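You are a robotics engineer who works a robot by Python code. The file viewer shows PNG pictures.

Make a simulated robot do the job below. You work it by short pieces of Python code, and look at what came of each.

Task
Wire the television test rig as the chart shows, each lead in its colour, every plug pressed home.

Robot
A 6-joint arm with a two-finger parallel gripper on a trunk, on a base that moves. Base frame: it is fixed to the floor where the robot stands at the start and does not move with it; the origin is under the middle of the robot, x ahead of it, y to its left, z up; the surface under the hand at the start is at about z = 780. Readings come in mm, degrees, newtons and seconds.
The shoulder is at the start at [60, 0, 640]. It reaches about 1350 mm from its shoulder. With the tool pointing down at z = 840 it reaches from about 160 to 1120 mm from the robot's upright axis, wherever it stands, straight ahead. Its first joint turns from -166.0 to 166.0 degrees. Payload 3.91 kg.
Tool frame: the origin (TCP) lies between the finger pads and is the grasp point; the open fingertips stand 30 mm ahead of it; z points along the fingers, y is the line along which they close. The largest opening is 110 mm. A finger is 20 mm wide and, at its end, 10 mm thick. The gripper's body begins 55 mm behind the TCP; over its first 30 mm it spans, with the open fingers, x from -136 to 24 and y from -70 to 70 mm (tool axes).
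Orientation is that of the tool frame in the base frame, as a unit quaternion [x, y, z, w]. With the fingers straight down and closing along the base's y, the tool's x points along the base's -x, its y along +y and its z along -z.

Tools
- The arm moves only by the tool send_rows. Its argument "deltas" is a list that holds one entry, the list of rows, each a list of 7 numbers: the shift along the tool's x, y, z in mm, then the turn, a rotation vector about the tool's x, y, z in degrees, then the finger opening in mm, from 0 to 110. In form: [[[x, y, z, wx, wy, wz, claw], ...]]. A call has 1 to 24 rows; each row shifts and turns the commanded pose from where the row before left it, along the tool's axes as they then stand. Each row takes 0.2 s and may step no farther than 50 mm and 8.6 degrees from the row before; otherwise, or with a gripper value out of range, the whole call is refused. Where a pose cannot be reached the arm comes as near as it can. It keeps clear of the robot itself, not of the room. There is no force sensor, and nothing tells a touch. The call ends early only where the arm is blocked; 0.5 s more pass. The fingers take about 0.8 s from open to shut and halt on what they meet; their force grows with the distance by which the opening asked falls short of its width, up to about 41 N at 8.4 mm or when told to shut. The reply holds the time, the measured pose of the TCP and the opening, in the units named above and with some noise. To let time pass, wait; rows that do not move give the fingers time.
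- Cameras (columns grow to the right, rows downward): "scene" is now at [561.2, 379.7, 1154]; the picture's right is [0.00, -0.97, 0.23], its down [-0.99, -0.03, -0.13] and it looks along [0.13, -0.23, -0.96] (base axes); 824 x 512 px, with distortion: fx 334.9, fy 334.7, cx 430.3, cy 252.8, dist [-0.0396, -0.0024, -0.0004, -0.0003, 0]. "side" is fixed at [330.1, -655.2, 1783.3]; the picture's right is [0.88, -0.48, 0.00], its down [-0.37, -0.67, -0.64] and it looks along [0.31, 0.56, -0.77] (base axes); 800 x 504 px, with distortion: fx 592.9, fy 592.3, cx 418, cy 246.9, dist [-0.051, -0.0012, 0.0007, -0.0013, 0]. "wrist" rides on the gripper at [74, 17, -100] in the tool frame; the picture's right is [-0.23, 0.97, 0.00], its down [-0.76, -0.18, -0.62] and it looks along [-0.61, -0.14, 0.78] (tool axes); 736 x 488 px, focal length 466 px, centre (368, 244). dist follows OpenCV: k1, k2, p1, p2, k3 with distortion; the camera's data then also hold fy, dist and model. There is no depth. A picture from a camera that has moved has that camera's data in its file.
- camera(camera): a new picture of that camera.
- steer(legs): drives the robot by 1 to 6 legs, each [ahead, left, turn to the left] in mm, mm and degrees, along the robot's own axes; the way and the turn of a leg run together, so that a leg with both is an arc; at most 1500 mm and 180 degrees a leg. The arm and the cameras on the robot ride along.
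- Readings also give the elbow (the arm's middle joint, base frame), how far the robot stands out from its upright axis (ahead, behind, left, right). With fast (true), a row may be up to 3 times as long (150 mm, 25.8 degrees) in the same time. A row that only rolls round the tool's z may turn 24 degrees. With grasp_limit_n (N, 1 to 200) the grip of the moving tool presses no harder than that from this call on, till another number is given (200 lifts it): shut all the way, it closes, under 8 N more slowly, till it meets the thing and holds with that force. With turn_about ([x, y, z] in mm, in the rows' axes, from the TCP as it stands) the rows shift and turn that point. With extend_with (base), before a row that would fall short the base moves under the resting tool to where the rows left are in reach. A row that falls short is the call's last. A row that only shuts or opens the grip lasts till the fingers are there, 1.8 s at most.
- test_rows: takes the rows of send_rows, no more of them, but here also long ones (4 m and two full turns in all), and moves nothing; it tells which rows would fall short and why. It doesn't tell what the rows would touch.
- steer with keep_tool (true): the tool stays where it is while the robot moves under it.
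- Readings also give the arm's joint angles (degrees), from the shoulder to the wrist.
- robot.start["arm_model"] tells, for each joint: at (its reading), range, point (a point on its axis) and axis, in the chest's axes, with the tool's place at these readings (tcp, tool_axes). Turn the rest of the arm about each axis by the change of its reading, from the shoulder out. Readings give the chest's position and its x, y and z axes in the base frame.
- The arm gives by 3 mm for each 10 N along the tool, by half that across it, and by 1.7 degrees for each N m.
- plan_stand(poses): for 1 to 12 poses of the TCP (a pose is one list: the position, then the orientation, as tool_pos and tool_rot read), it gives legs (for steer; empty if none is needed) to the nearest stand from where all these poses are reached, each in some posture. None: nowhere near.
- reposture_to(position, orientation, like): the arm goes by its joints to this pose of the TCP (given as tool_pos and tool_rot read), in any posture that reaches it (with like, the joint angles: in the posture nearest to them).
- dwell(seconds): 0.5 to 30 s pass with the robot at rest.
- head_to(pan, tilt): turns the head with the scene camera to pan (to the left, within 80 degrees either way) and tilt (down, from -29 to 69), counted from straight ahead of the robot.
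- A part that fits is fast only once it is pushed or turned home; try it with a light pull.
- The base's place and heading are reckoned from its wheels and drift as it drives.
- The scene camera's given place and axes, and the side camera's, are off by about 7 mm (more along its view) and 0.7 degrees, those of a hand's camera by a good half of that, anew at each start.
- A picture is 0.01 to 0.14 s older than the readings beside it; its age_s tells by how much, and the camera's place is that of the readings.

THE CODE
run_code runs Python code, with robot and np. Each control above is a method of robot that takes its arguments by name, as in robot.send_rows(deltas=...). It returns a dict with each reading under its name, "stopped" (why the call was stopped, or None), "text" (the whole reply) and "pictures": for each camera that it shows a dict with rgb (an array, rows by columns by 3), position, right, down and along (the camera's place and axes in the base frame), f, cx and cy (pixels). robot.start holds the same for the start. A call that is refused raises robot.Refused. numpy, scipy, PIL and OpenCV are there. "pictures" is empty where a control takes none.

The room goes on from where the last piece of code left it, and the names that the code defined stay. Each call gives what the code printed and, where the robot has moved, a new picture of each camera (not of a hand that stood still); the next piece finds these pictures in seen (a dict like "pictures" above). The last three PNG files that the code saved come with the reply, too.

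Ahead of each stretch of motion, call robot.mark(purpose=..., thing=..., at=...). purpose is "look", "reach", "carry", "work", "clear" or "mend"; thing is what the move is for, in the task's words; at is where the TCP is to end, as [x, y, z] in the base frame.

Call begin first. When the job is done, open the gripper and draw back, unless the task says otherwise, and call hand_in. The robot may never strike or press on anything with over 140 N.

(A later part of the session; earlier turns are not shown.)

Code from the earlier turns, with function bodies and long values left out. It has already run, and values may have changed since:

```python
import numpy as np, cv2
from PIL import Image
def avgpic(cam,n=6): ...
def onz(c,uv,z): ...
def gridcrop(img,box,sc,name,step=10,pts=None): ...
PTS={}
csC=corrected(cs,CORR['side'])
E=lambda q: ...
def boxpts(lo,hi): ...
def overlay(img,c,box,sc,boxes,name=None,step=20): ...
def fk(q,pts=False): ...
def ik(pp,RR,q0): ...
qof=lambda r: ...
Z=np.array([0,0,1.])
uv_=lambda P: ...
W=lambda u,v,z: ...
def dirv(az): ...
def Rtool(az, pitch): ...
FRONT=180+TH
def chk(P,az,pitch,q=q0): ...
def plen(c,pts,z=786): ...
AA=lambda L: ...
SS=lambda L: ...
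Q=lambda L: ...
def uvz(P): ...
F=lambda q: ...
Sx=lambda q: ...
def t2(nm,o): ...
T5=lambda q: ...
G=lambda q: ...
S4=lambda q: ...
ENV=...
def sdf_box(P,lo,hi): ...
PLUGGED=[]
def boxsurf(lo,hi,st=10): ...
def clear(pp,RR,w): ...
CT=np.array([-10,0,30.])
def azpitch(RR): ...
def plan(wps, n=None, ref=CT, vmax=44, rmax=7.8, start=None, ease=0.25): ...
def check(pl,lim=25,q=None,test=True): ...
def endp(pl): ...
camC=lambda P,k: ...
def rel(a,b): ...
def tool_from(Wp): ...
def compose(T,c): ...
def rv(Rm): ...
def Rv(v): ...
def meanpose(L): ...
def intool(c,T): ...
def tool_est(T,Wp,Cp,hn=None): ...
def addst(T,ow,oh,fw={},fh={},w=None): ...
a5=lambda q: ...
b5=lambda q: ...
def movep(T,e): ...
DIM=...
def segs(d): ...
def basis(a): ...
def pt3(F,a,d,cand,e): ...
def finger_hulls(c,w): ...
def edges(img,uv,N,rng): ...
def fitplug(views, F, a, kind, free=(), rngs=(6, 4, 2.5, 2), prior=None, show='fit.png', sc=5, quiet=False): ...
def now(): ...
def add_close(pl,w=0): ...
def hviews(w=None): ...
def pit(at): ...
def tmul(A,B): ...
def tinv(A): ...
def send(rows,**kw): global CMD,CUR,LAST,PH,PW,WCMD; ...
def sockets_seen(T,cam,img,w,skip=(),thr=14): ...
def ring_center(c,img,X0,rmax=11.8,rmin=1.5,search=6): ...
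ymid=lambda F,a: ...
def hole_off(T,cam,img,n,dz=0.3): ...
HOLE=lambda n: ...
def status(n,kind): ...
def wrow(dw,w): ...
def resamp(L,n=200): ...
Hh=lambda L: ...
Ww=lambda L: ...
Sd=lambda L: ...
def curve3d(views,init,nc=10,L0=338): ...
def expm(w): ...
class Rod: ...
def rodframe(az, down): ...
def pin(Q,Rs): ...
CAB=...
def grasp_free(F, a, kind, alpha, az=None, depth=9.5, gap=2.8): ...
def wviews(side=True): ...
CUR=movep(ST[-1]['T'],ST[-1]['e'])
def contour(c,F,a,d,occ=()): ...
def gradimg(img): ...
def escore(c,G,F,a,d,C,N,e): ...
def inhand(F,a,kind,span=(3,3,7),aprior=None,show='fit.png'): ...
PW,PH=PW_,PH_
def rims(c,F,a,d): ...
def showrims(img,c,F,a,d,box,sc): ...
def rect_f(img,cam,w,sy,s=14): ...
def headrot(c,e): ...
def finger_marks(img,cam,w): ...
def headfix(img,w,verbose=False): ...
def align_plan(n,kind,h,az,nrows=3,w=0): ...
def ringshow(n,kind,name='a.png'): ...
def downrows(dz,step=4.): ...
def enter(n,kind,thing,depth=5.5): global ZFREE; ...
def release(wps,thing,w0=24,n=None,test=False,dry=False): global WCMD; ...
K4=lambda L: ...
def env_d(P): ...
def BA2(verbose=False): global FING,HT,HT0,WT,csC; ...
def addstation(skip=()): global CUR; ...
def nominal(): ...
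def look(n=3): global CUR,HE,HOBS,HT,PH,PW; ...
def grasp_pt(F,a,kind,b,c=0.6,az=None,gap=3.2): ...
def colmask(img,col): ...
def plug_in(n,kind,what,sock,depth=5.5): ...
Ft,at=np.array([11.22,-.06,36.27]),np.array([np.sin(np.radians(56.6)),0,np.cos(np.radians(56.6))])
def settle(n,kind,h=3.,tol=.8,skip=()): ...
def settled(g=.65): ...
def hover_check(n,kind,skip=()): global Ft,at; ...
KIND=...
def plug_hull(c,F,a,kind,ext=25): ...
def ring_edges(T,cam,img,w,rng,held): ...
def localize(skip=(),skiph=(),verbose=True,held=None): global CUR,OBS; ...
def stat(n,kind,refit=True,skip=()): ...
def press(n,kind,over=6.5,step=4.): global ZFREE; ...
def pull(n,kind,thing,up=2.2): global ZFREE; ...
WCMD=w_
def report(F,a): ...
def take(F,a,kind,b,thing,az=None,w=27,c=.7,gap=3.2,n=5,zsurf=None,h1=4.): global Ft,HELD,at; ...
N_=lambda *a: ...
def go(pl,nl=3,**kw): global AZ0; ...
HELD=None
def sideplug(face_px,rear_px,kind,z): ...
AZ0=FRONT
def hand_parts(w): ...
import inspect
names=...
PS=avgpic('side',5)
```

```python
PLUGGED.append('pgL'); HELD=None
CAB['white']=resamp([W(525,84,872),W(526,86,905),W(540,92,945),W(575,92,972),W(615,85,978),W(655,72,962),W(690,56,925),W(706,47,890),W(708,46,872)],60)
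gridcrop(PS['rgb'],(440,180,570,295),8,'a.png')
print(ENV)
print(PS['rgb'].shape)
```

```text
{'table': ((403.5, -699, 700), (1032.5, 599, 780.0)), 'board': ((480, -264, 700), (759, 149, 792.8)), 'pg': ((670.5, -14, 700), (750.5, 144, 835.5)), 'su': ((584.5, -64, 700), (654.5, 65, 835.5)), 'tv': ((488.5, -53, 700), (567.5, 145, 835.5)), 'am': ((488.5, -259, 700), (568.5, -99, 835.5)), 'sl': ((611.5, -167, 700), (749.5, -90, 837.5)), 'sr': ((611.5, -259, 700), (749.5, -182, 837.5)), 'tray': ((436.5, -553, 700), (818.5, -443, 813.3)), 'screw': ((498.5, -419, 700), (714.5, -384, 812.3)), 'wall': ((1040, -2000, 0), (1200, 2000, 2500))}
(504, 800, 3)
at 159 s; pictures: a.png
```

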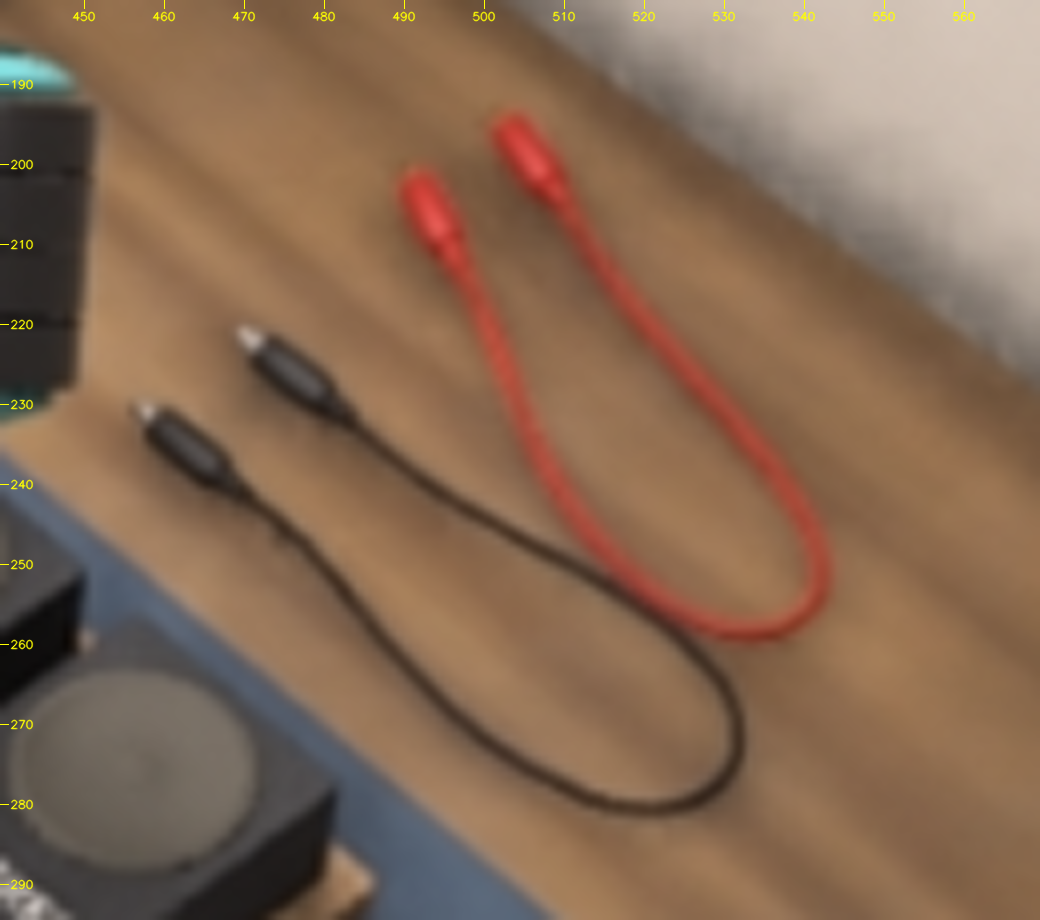

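```python
F,a=sideplug((491.0,201.3),(495.8,210.8),'rca',786.5)
C,az,_,_=grasp_pt(F,a,'rca',36); az-=360*(az>300); print(C,az)
P0=CUR[0]+CUR[1]@CT; h=dirv(280)
wps=[(P0+h*50+28*Z,278,-53,30),(W(745,-95,925),243,-32,30),(W(815,-170,920),185,-3,30),(W(900,-150,885),125,23,30),(C+Z*43,az,36,30)]
pl=release(wps,"",n=38,dry=True,w0=22)
```

```text
plug uvz [950.89 -99.81 786.5 ] heading 73.7 up -0.0
[945.21  83.38 780.61] 73.66694676711245
rows 39 max step 22.9 8.1 qmin [  -1.    4.   65.    0.   62. -120.] qmax [  6.  32. 109.  55.  98.  90.] dq [ 1.  3.  3.  6.  4. 10.] OK
  near: {('finger', 'plug_pgL'): (np.float64(2.6), 0), ('finger', 'pg'): (np.float64(3.6), 0), ('wcam', 'sl'): (np.float64(5.5), 0), ('finger', 'cab_white'): (np.float64(13.5), 0), ('head', 'cab_white'): (np.float64(23.9), 0)}
at 159 s; pictures: none, as the robot has not moved
```

```python
pl=release(wps[:3],"white lead, plug in the generator's LEFT socket",n=20,dry=True,w0=22)
robot.mark(purpose="clear",thing="white lead, plug in the generator's LEFT socket",at=endp(pl)); go(pl,1)
pl=plan(wps[3:],n=20,start=nominal()); check(pl,test=False)
robot.mark(purpose="reach",thing="red lead's first plug",at=endp(pl)); go(pl)
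F,a,_=fitplug(wviews(),F,a,'rca',rngs=(9,6,4,2.5,2)); report(F,a)
```

```text
rows 21 max step 31.2 7.7 qmin [  -0.    4.   84.    0.   62. -120.] qmax [  6.  15. 109.  55.  83.  -5.] dq [ 2.  2.  2.  5.  4. 10.] OK
  near: {('finger', 'plug_pgL'): (np.float64(2.6), 0), ('finger', 'pg'): (np.float64(3.6), 0), ('wcam', 'sl'): (np.float64(5.5), 0), ('finger', 'cab_white'): (np.float64(13.5), 0), ('head', 'cab_white'): (np.float64(23.9), 0)}
t 163.7 pos [819.83   4.77 954.07] err [-1.19  0.95  4.64] vs cmd [-1.7  -1.11  1.27] rot err [-0.84 -0.16 -0.29] w 29.6 q [-0.5 14.7 84.2 -0.6 77.7 -4.1]
rows 20 max step 13.6 7.8 qmin [-1. 16. 65. -1. 68. -3.] qmax [ 3. 32. 83. 38. 98. 90.] dq [1. 2. 3. 4. 5. 7.] OK
  near: {}
t 168.3 pos [941.17  73.44 854.91] err [-1.36 -0.78  1.16] vs cmd [-2.96 -1.58  2.56] rot err [ 0.36  0.09 -0.06] w 29.6 q [ 2.9 26.7 81.1 38.5 67.7 89.8]
fit F [950.55 104.78 785.16] axis [ 0.23  0.97 -0.  ] n [109, 142] med res px 0.27 {}
plug uvz [951.37 -97.05 785.16] heading 77.0 up -0.1
at 168 s; pictures: scene, wrist, side, fit.png
```

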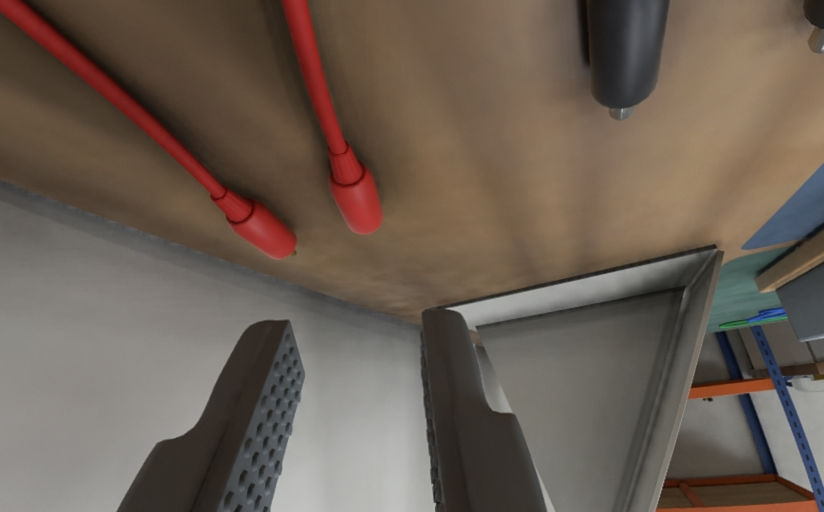

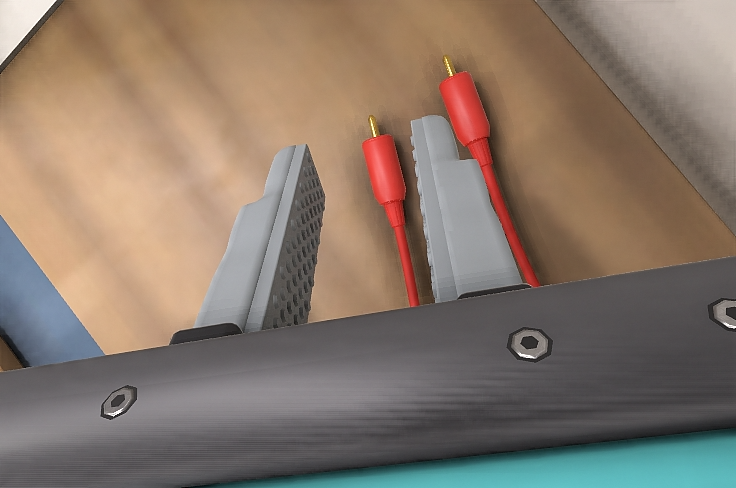

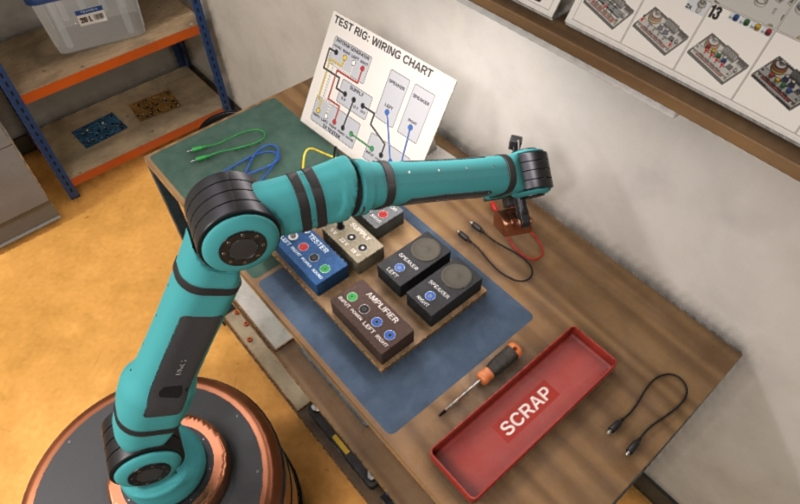

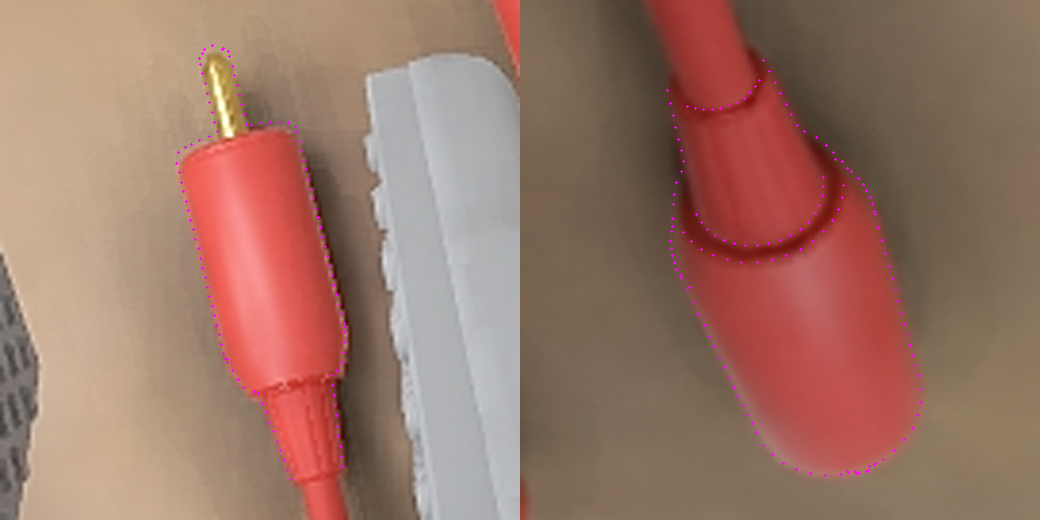

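```python
take(F,a,'rca',35,"red lead's first plug",w=26,c=0.1)
```

```text
rows 5 max step 11.0 0.9 qmin [ 2. 28. 81. 38. 67. 86.] qmax [ 3. 29. 82. 38. 68. 90.] dq [0. 1. 0. 0. 0. 1.] OK
  near: {('finger', 'table'): (np.float64(2.8), 4)}
t 169.9 pos [945.15  75.57 811.38] err [ 1.06 -1.34 -1.7 ] vs cmd [-1.55 -2.43  0.53] rot err [-0.25 -0.1  -0.26] w 26.3 q [ 2.5 28.8 82.1 37.7 66.5 86. ]
seen shift [-0.64 -0.42  0.05]
last step [-1.73  1.05 -2.32]
grid [ 8.75  0.   36.05] 54.9 1.51 refined [ 8.68 -0.16 36.15] 54.9 yaw -0.1
w 10.8 corner gap 2.5 depth 5.7
at 171 s; pictures: scene, wrist, side, fit2.png, fit.png
```

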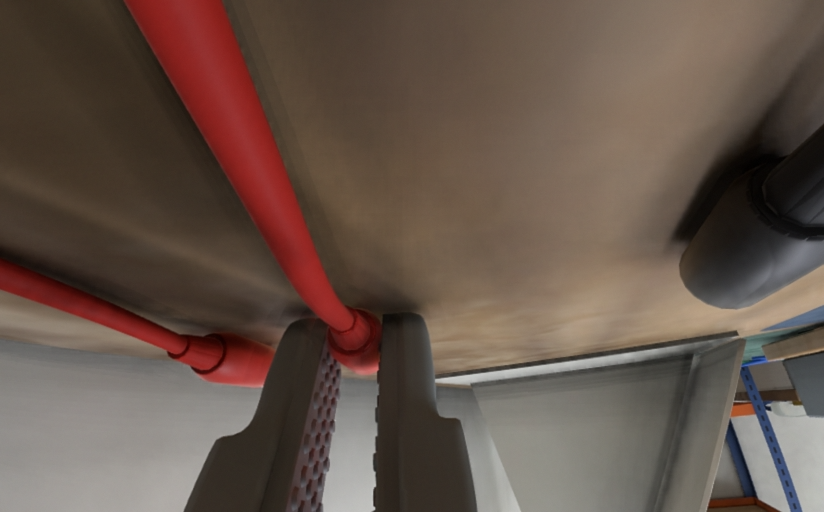

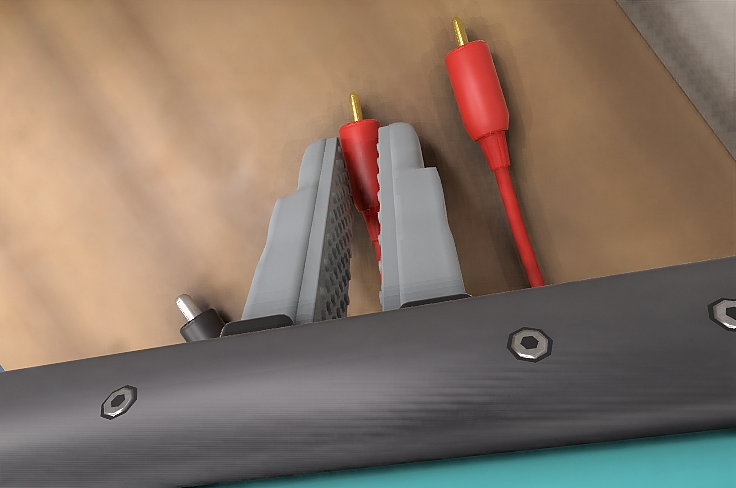

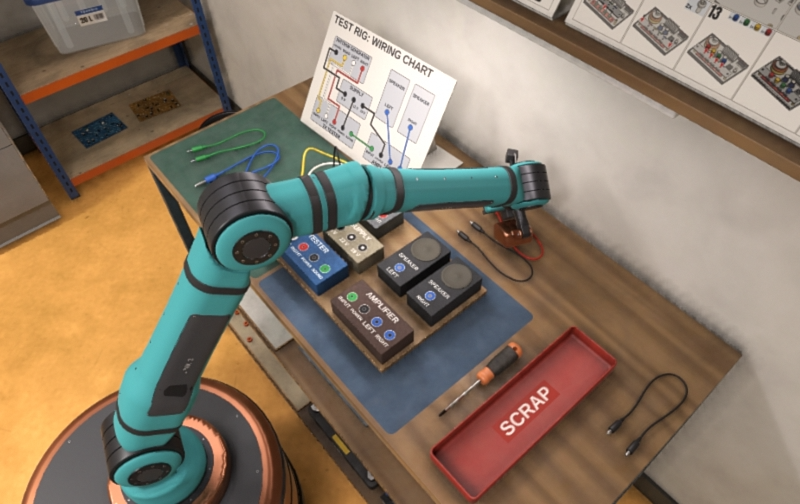

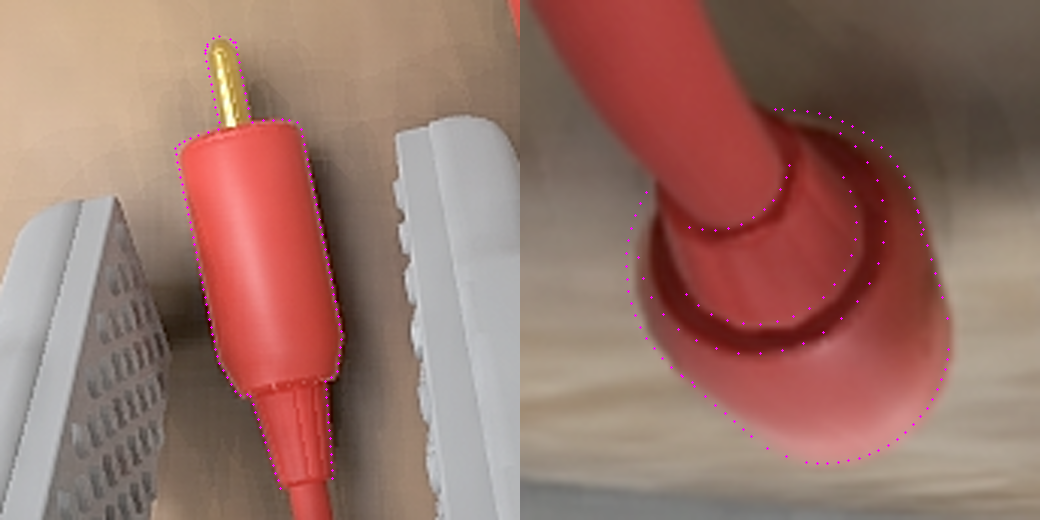

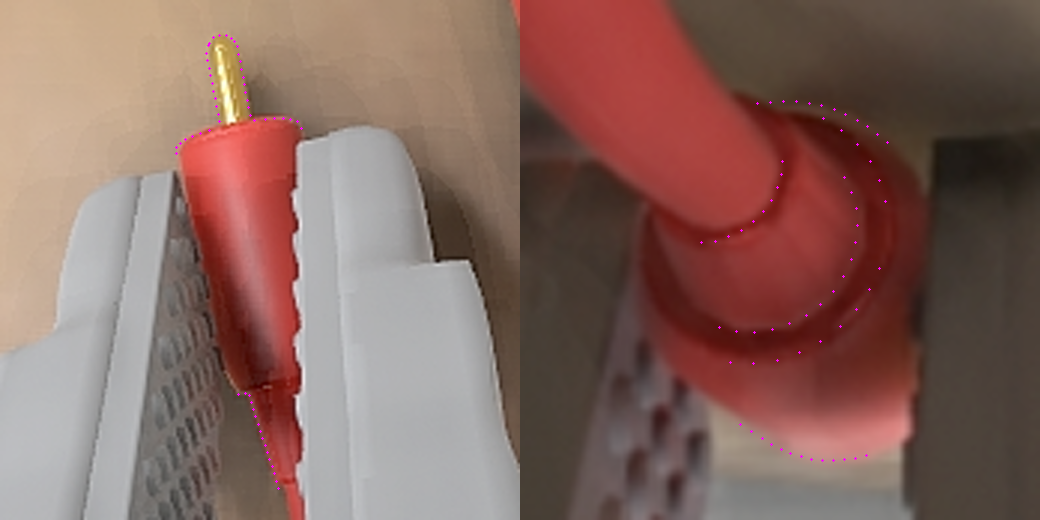

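```python
pt_=pit(at); print(pt_,AZ0)
wps=[(W(950,-100,830),79,32,0),(W(945,-120,930),110,5,0),(W(930,-140,1030),155,-30,0),(W(880,-165,1110),182,-50,0),(W(780,-200,1135),FRONT,pt_,0)]
pl=plan(wps,ref=Ft,n=24,start=nominal()); check(pl,test=False,lim=60)
```

```text
-54.90139178616114 76.95046619716709
rows 24 max step 37.9 8.8 qmin [ -8.  -3.  56. -17.  38. -31.] qmax [ 7. 32. 93. 37. 92. 89.] dq [ 3.  3.  5. 10.  7. 14.] OK
  near: {('flange', 'shelf'): (np.float64(-38.2), 11), ('forearm', 'shelf'): (np.float64(-38.0), 10), ('bracket', 'shelf'): (np.float64(-22.7), 15), ('head', 'shelf'): (np.float64(-2.2), 16), ('finger', 'table'): (np.float64(4.9), 0), ('head', 'table'): (np.float64(17.0), 0), ('flange', 'wall'): (np.float64(23.1), 7), ('forearm', 'wall'): (np.float64(26.0), 7), ('head', 'wall'): (np.float64(30.5), 10), ('body', 'wall'): (np.float64(33.0), 8), ('bracket', 'wall'): (np.float64(43.1), 10), ('wcam', 'wall'): (np.float64(51.9), 5), ('body', 'shelf'): (np.float64(55.6), 12)}
at 171 s; pictures: none, as the robot has not moved
```

```python
wps=[(W(950,-100,825),80,31,0),(W(935,-108,905),115,-2,0),(W(905,-125,1000),158,-38,0),(W(860,-150,1085),183,-53,0),(W(760,-190,1132),FRONT,pt_,0)]
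pl=plan(wps,ref=Ft,n=24,start=nominal(),ease=.15); check(pl,test=False,lim=40)
```

```text
rows 24 max step 42.6 7.9 qmin [-10.  -5.  64. -24.  33. -31.] qmax [ 7. 31. 96. 37. 87. 89.] dq [ 4.  3.  4. 14.  7. 18.] OK
  near: {('forearm', 'shelf'): (np.float64(6.4), 9), ('flange', 'shelf'): (np.float64(6.5), 9), ('finger', 'table'): (np.float64(6.9), 0), ('head', 'table'): (np.float64(19.5), 0), ('flange', 'wall'): (np.float64(29.9), 6), ('forearm', 'wall'): (np.float64(32.8), 6), ('bracket', 'shelf'): (np.float64(33.3), 14)}
at 171 s; pictures: none, as the robot has not moved
```

```python
wps=[(W(948,-100,825),80,31,0),(W(922,-108,900),115,-3,0),(W(890,-125,995),158,-39,0),(W(850,-150,1085),183,-53,0),(W(750,-195,1132),FRONT,pt_,0)]
pl=plan(wps,ref=Ft,n=24,start=nominal(),ease=.18); check(pl,test=False,lim=40)
robot.mark(purpose="carry",thing="red lead, first plug to the TV tester's RIGHT socket",at=endp(pl)); go(pl,1)
```

```text
rows 24 max step 45.3 8.2 qmin [-10.  -6.  66. -25.  33. -32.] qmax [ 8. 30. 96. 37. 85. 89.] dq [ 4.  3.  4. 14.  7. 18.] OK
  near: {('finger', 'table'): (np.float64(6.1), 0), ('head', 'table'): (np.float64(18.6), 0), ('forearm', 'shelf'): (np.float64(20.3), 9), ('flange', 'shelf'): (np.float64(20.4), 9)}
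t 176.0 pos [ 750.25  -40.1  1161.09] err [ 0.1  -1.85  1.2 ] vs cmd [-1.5  -2.65  2.6 ] rot err [ 0.31  0.05 -0.01] w 10.6 q [  8.2  -6.3  96.4  26.7  39.8 -32.9]
at 177 s; pictures: scene, wrist, side
```

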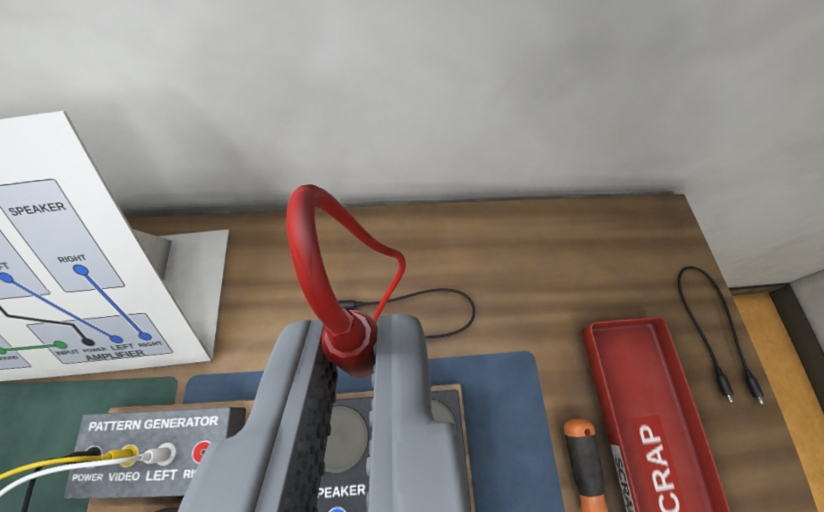

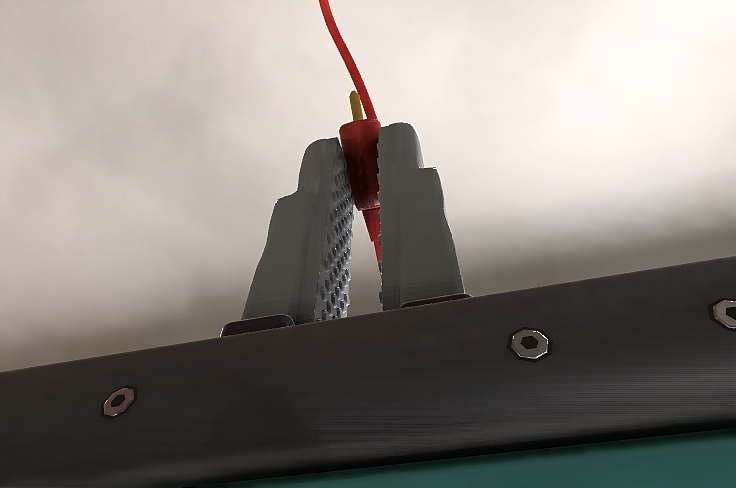

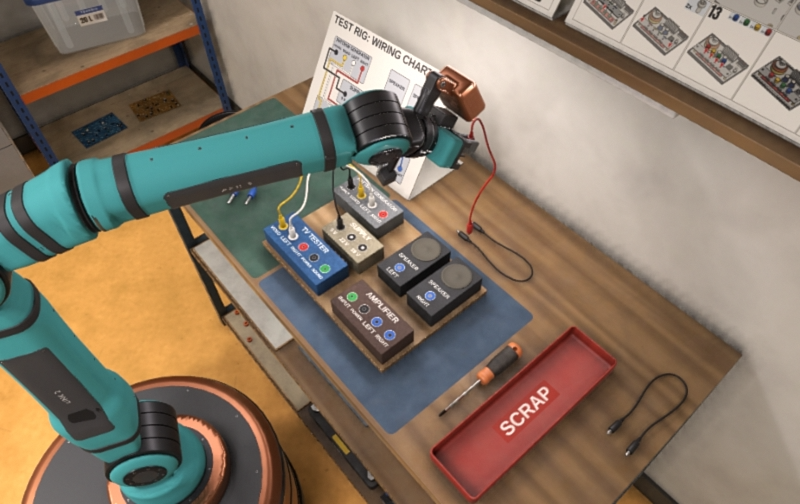

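```python
PS=avgpic('side',1)
gridcrop(PS['rgb'],(445,190,505,250),12,'a.png')
for z in (820,835,850,865): print(z,uv_(onz(csC,[(469,232)],z)[0]))
```

```text
820 [ 824.21 -147.13  820.  ]
835 [ 814.27 -155.9   835.  ]
850 [ 804.32 -164.68  850.  ]
865 [ 794.38 -173.45  865.  ]
at 180 s; pictures: a.png
```

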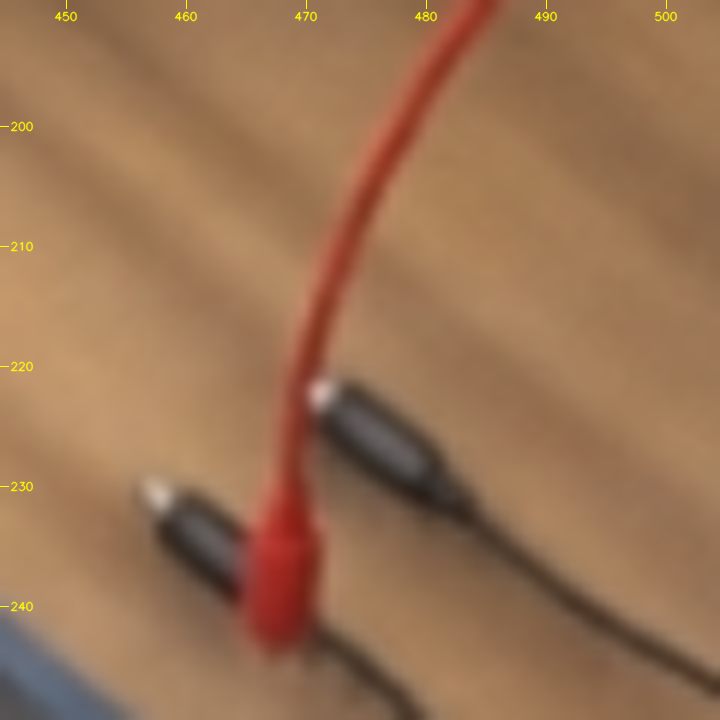

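```python
pl=plan([(W(620,-222,1138),FRONT,pt_,0),(W(497,-236,1130),FRONT,pt_,0)],ref=Ft,n=16,start=nominal(),ease=.45); check(pl,test=False,lim=40)
robot.mark(purpose="carry",thing="red lead, first plug to the TV tester's RIGHT socket",at=endp(pl)); go(pl,1)
PS=avgpic('side',1); gridcrop(PS['rgb'],(320,240,440,370),8,'a.png')
```

```text
rows 16 max step 28.3 0.0 qmin [  8. -25.  97.  26.  40. -54.] qmax [ 30.  -6. 112.  42.  55. -33.] dq [2. 2. 2. 2. 2. 2.] OK
  near: {}
t 184.1 pos [ 510.99 -131.45 1158.13] err [-0.4  -0.01  0.24] vs cmd [-2.   -0.81  1.64] rot err [ 0.32  0.05 -0.03] w 10.6 q [ 30.4 -25.4 111.8  42.3  55.6 -54.7]
at 185 s; pictures: scene, wrist, side, a.png
```

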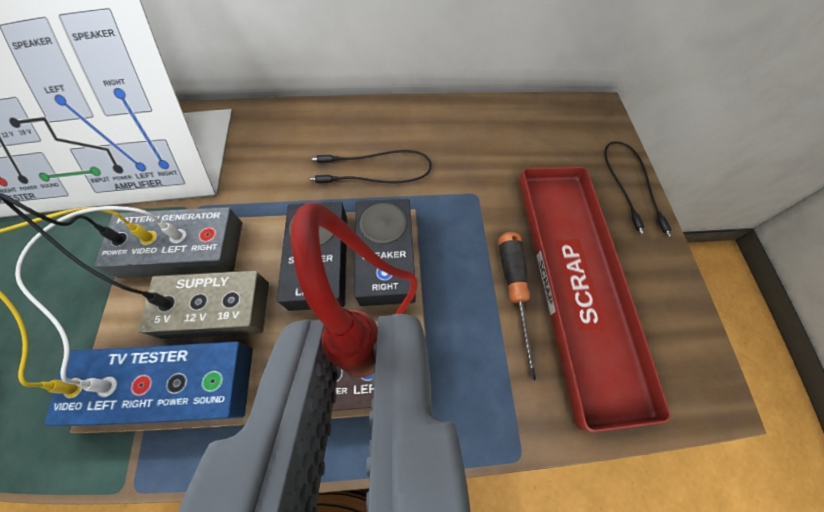

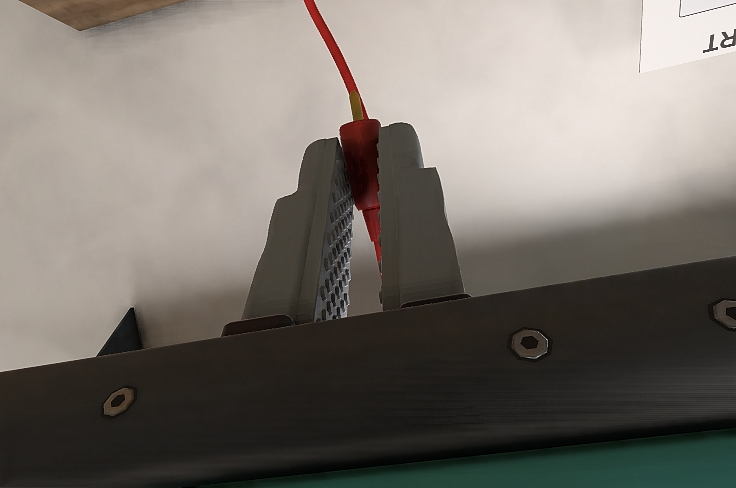

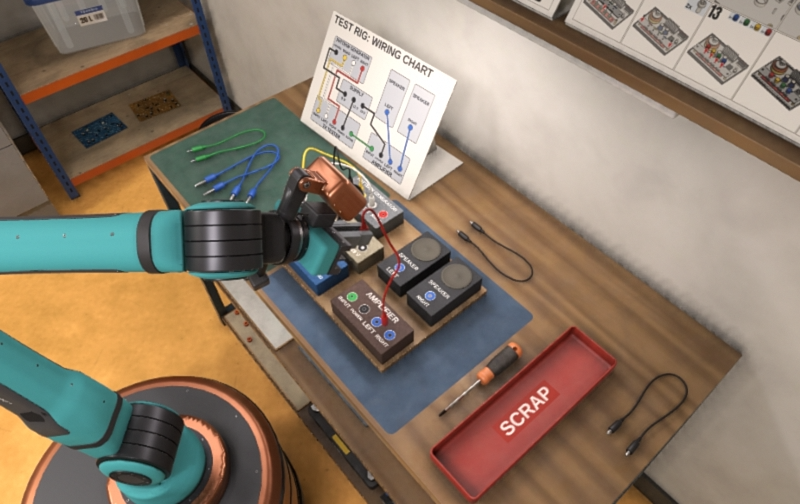

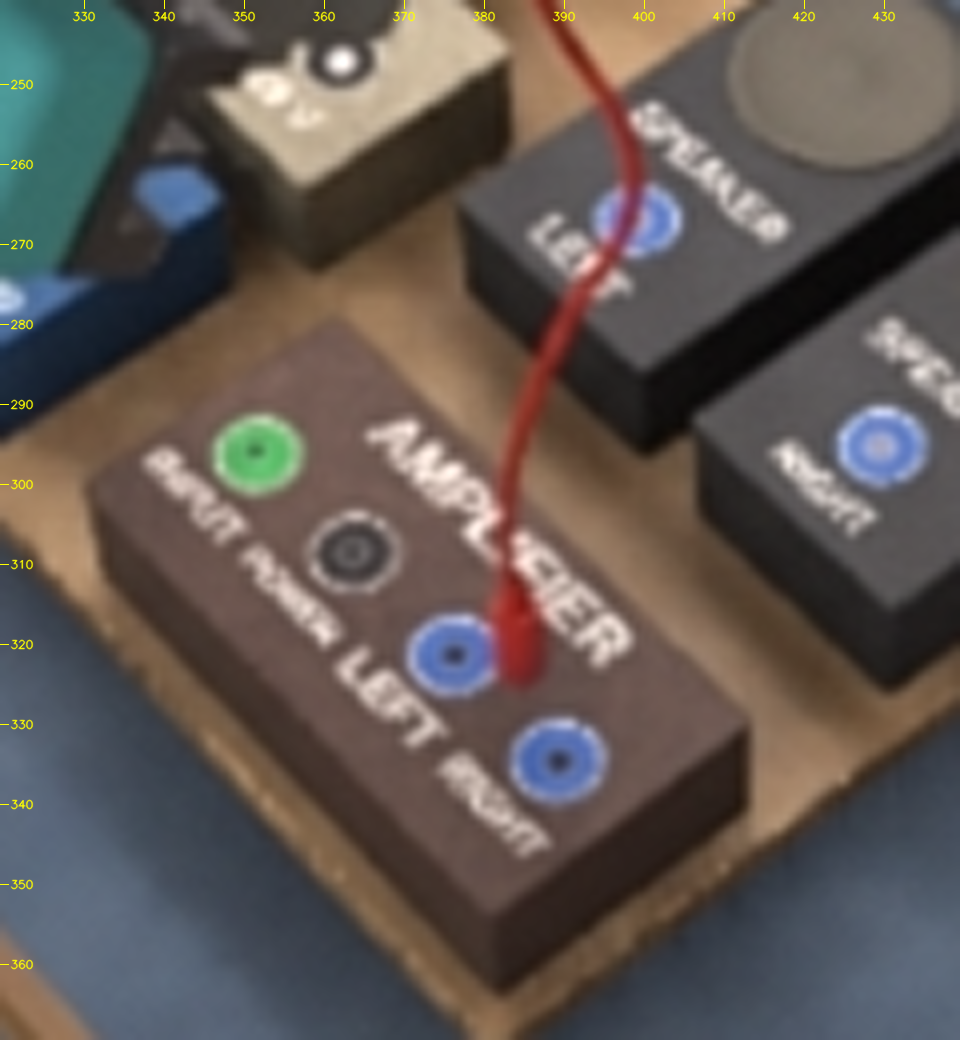

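```python
hov=HOLE('tvR')+Z*(DIM['rca']['lp']+6.5)
wps=[(W(503,-226,1098),FRONT,pt_,0),(W(509,-168,1068),FRONT,pt_,0),(W(515,-100,1022),FRONT,pt_,0),(W(520,-34,960),FRONT,pt_,0),(W(524,24,892),FRONT,pt_,0),(hov,FRONT,pt_,0)]
pl=plan(wps,ref=Ft,n=24,start=nominal(),ease=.3); check(pl,test=False,lim=20)
robot.mark(purpose="carry",thing="red lead, first plug to the TV tester's RIGHT socket",at=endp(pl)); go(pl)
hover_check('tvR','rca')
```

```text
rows 24 max step 23.9 0.0 qmin [-24. -32. 112. -43.  15. -55.] qmax [ 30. -25. 143.  42.  55.  49.] dq [ 4.  1.  2.  8.  3. 10.] OK
  near: {('finger', 'plug_tvL'): (np.float64(17.9), 23), ('finger', 'tv'): (np.float64(19.2), 23)}
t 190.4 pos [480.13 149.41 880.31] err [0.41 0.88 0.16] vs cmd [-1.19  0.08  1.56] rot err [0.35 0.01 0.05] w 10.6 q [-24.  -27.9 142.7 -41.9  14.4  48.2]
grid [ 8.84 -0.16 35.92] 55.4 1.65 refined [ 9.05  0.09 35.97] 55.5 yaw 0.3
Traceback (most recent call last):
  File "code99", line 5, in <module>
    hover_check('tvR','rca')
    ~~~~~~~~~~~^^^^^^^^^^^^^
  File "code70", line 5, in hover_check
    Ft,at=inhand(Ft,at,kind,span=(1.5,1.5,6)); localize(skip=[n]+list(skip)); status(n,kind); ringshow(n,kind)
                                               ~~~~~~~~^^^^^^^^^^^^^^^^^^^^^
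  File "code71", line 33, in localize
    data=[(cam,ring_edges(movep(T0,e),cam,P['rgb'],w,rng,held)) for cam,P in((WT,PW),(HT,PH))]; data=[(c,d) for c,d in data if d is not None and len(d[0])]
               ~~~~~~~~~~^^^^^^^^^^^^^^^^^^^^^^^^^^^^^^^^^^^^^
  File "code71", line 14, in ring_edges
    dv=PTS[n]-c['c']; dist=np.linalg.norm(dv)
       ~~~^^^
KeyError: 'crop'
at 190 s; pictures: scene, wrist, side, fit.png
```

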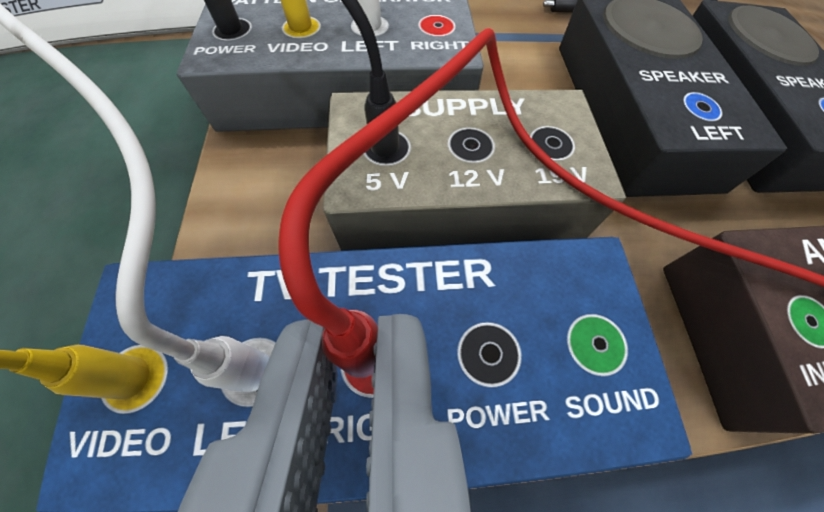

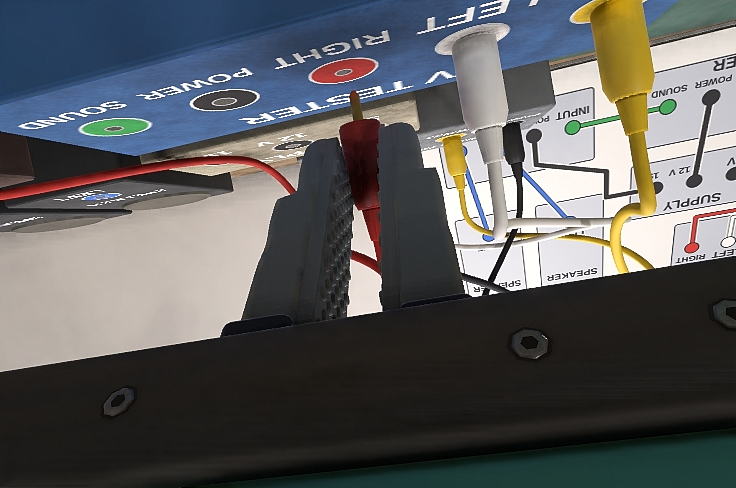

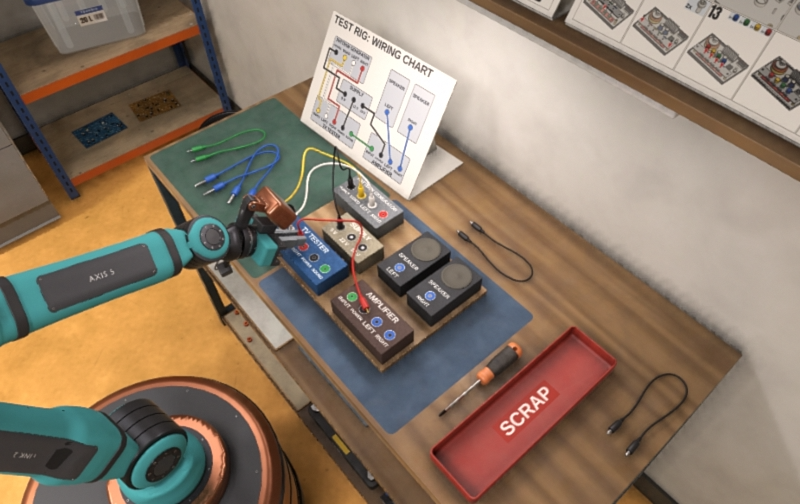

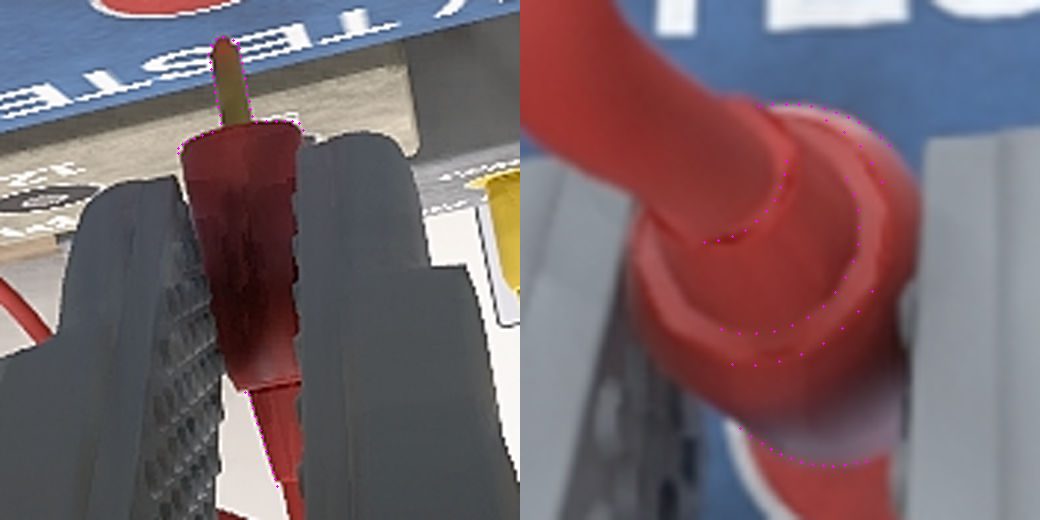

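```python
print(list(PTS.keys()))
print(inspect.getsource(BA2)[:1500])
names=[k for k in PTS if k in KIND]
localize(skip=['tvR']); status('tvR','rca'); ringshow('tvR','rca')
```

```text
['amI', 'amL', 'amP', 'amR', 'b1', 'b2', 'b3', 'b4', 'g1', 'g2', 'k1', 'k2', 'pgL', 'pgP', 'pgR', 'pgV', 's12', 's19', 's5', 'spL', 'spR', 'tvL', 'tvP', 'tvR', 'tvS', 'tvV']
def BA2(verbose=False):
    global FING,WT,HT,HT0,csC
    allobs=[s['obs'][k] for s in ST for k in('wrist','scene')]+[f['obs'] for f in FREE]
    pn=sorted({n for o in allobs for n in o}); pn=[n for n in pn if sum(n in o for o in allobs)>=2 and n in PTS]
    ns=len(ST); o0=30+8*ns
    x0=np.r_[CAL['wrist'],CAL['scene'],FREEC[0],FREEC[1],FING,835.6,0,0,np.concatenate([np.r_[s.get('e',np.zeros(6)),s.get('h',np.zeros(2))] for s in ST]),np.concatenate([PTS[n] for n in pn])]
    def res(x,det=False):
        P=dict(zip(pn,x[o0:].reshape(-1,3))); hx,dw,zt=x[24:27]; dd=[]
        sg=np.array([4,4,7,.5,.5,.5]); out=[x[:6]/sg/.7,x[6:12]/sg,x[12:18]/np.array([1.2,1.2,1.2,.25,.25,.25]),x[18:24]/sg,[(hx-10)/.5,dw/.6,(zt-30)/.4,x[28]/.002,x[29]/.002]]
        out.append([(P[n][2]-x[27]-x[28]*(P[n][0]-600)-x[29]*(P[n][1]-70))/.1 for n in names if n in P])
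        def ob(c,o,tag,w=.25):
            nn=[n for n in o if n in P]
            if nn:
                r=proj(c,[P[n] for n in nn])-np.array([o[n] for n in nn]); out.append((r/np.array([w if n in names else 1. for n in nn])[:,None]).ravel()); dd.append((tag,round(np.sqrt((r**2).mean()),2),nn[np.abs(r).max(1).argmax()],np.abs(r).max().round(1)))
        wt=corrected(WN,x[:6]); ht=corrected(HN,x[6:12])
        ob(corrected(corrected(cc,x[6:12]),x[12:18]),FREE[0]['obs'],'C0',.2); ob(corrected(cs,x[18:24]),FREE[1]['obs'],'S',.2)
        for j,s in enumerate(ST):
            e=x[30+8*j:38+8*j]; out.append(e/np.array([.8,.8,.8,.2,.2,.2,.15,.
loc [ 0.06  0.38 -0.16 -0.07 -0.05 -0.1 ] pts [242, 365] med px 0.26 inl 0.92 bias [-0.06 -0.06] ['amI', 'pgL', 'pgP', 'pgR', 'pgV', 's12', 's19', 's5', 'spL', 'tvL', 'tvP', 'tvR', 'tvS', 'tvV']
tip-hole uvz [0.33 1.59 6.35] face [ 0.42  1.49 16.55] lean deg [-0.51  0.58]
at 190 s; pictures: a.png
```

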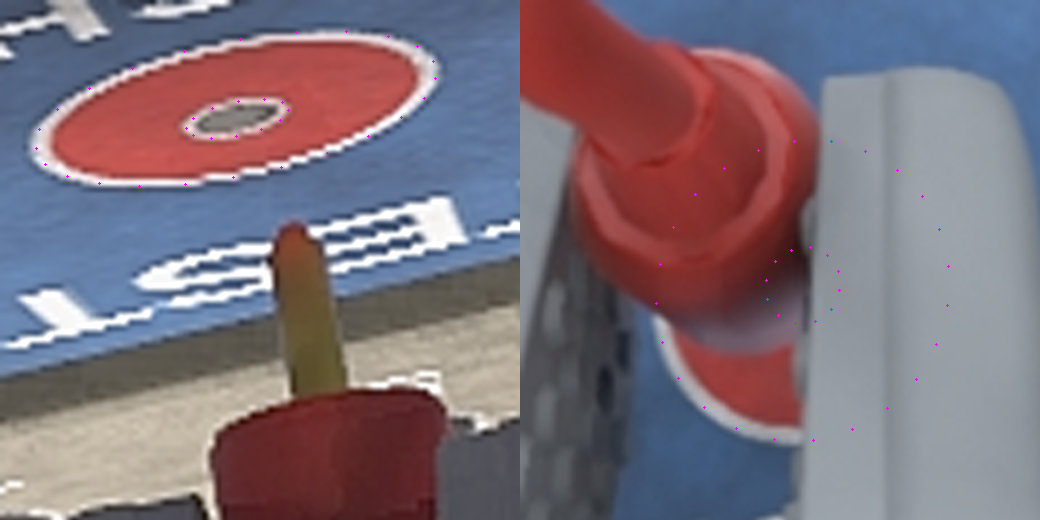

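```python
ok=plug_in('tvR','rca','red',"the TV tester's RIGHT socket")
```

```text
tip-hole uvz [0.33 1.59 6.35] face [ 0.42  1.49 16.55] lean deg [-0.51  0.58]
tip-hole uvz [-0.43  1.2   4.4 ] face [-0.33  1.09 14.6 ] lean deg [-0.53  0.64]
tip-hole uvz [-0.43  1.2   4.4 ] face [-0.33  1.09 14.6 ] lean deg [-0.53  0.64]
  grip shift [ 0.1  0.  -0. ] turn -0.2
tip-hole uvz [ 0.1  -0.11 -4.01] face [ 0.14 -0.23  6.19] lean deg [-0.25  0.67]
  give 1.5
  grip shift [-0.1  0.1 -0.1] turn -0.0
tip-hole uvz [ 0.12 -0.03 -9.89] face [ 0.01 -0.15  0.31] lean deg [0.62 0.68]
  give 6.8
  grip shift [-0.1  0.1 -0. ] turn 0.1
tip-hole uvz [-0.03  0.   -9.83] face [ 0.1  -0.09  0.37] lean deg [-0.73  0.53]
  give -1.8
HOME
at 194 s; pictures: scene, wrist, side, a.png
```

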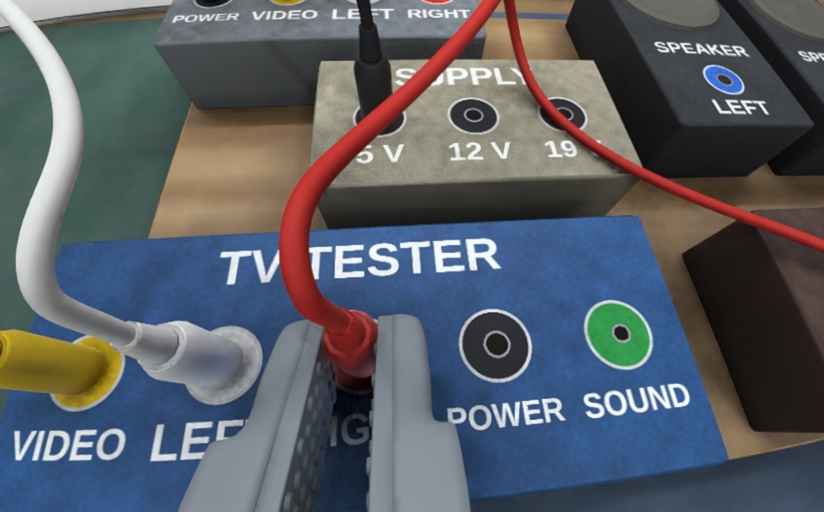

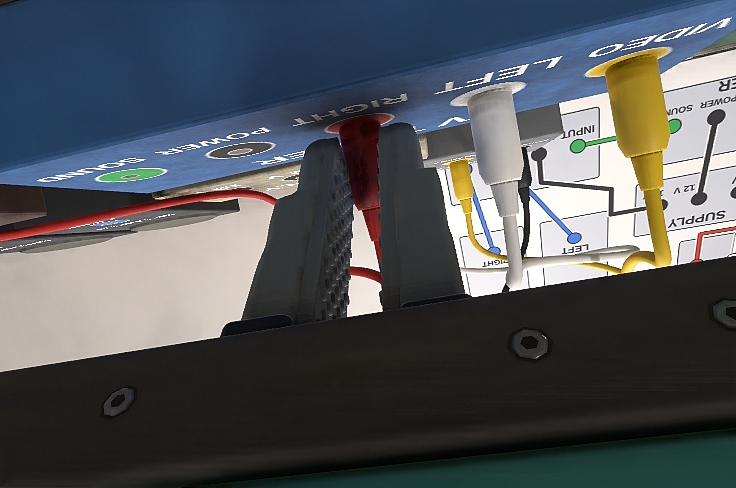

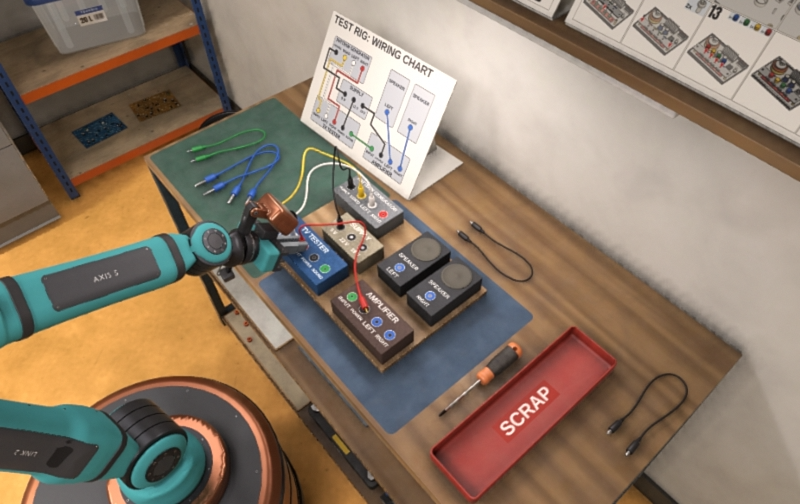

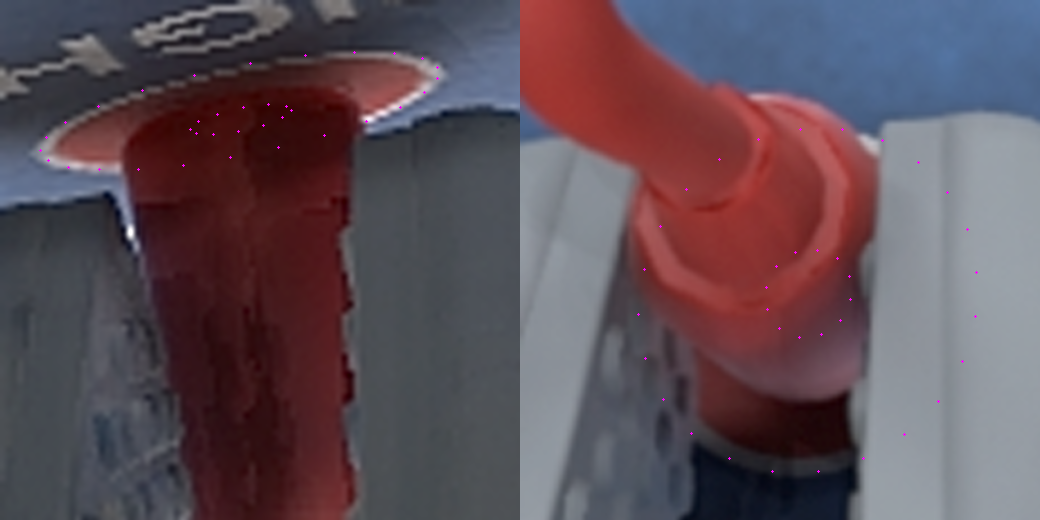

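```python
PLUGGED.append('tvR'); HELD=None
PS=avgpic('side',5); gridcrop(PS['rgb'],(325,265,405,345),12,'a.png')
```

```text
at 194 s; pictures: a.png
```

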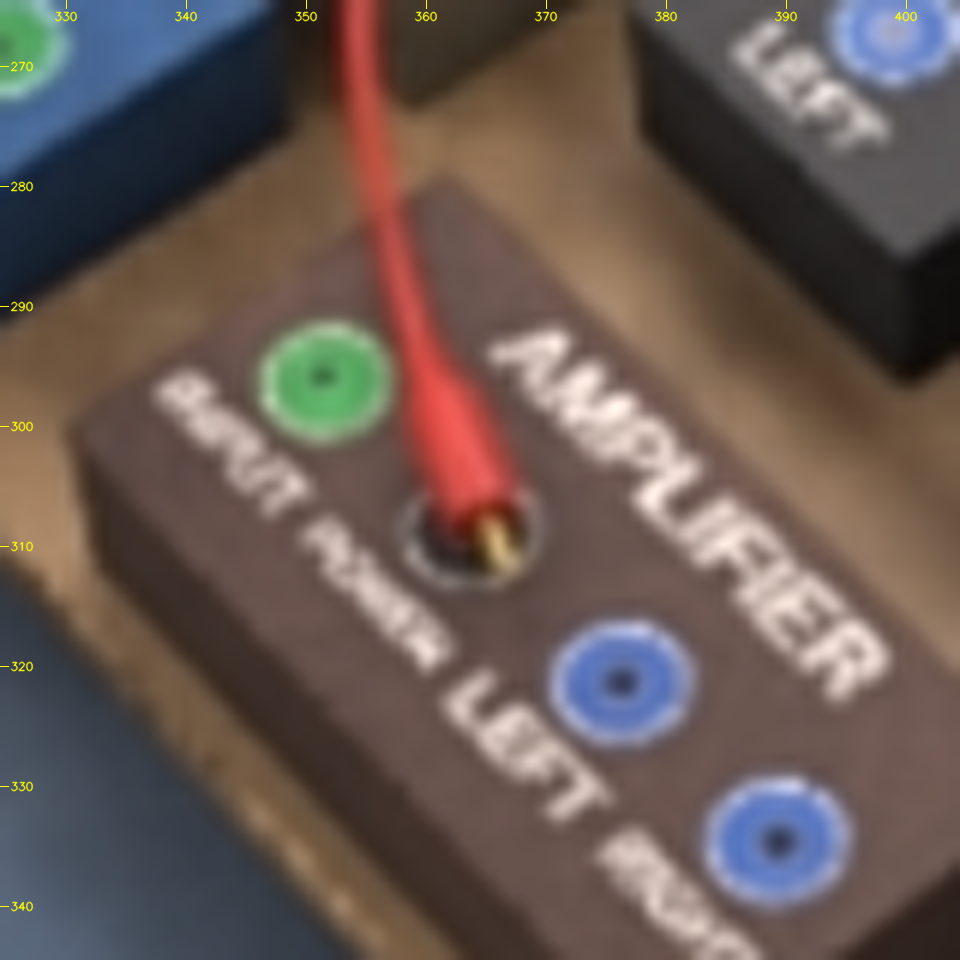

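```python
F,a=sideplug((364.3,307),(360,296),'rca',842)
gridcrop(PS['rgb'],(270,190,400,320),8,'a.png'); gridcrop(PH['rgb'],(0,0,824,512),1.5,'b.png',step=50)
```

```text
plug uvz [ 526.27 -163.91  842.  ] heading 262.9 up 0.0
at 194 s; pictures: a.png, b.png
```

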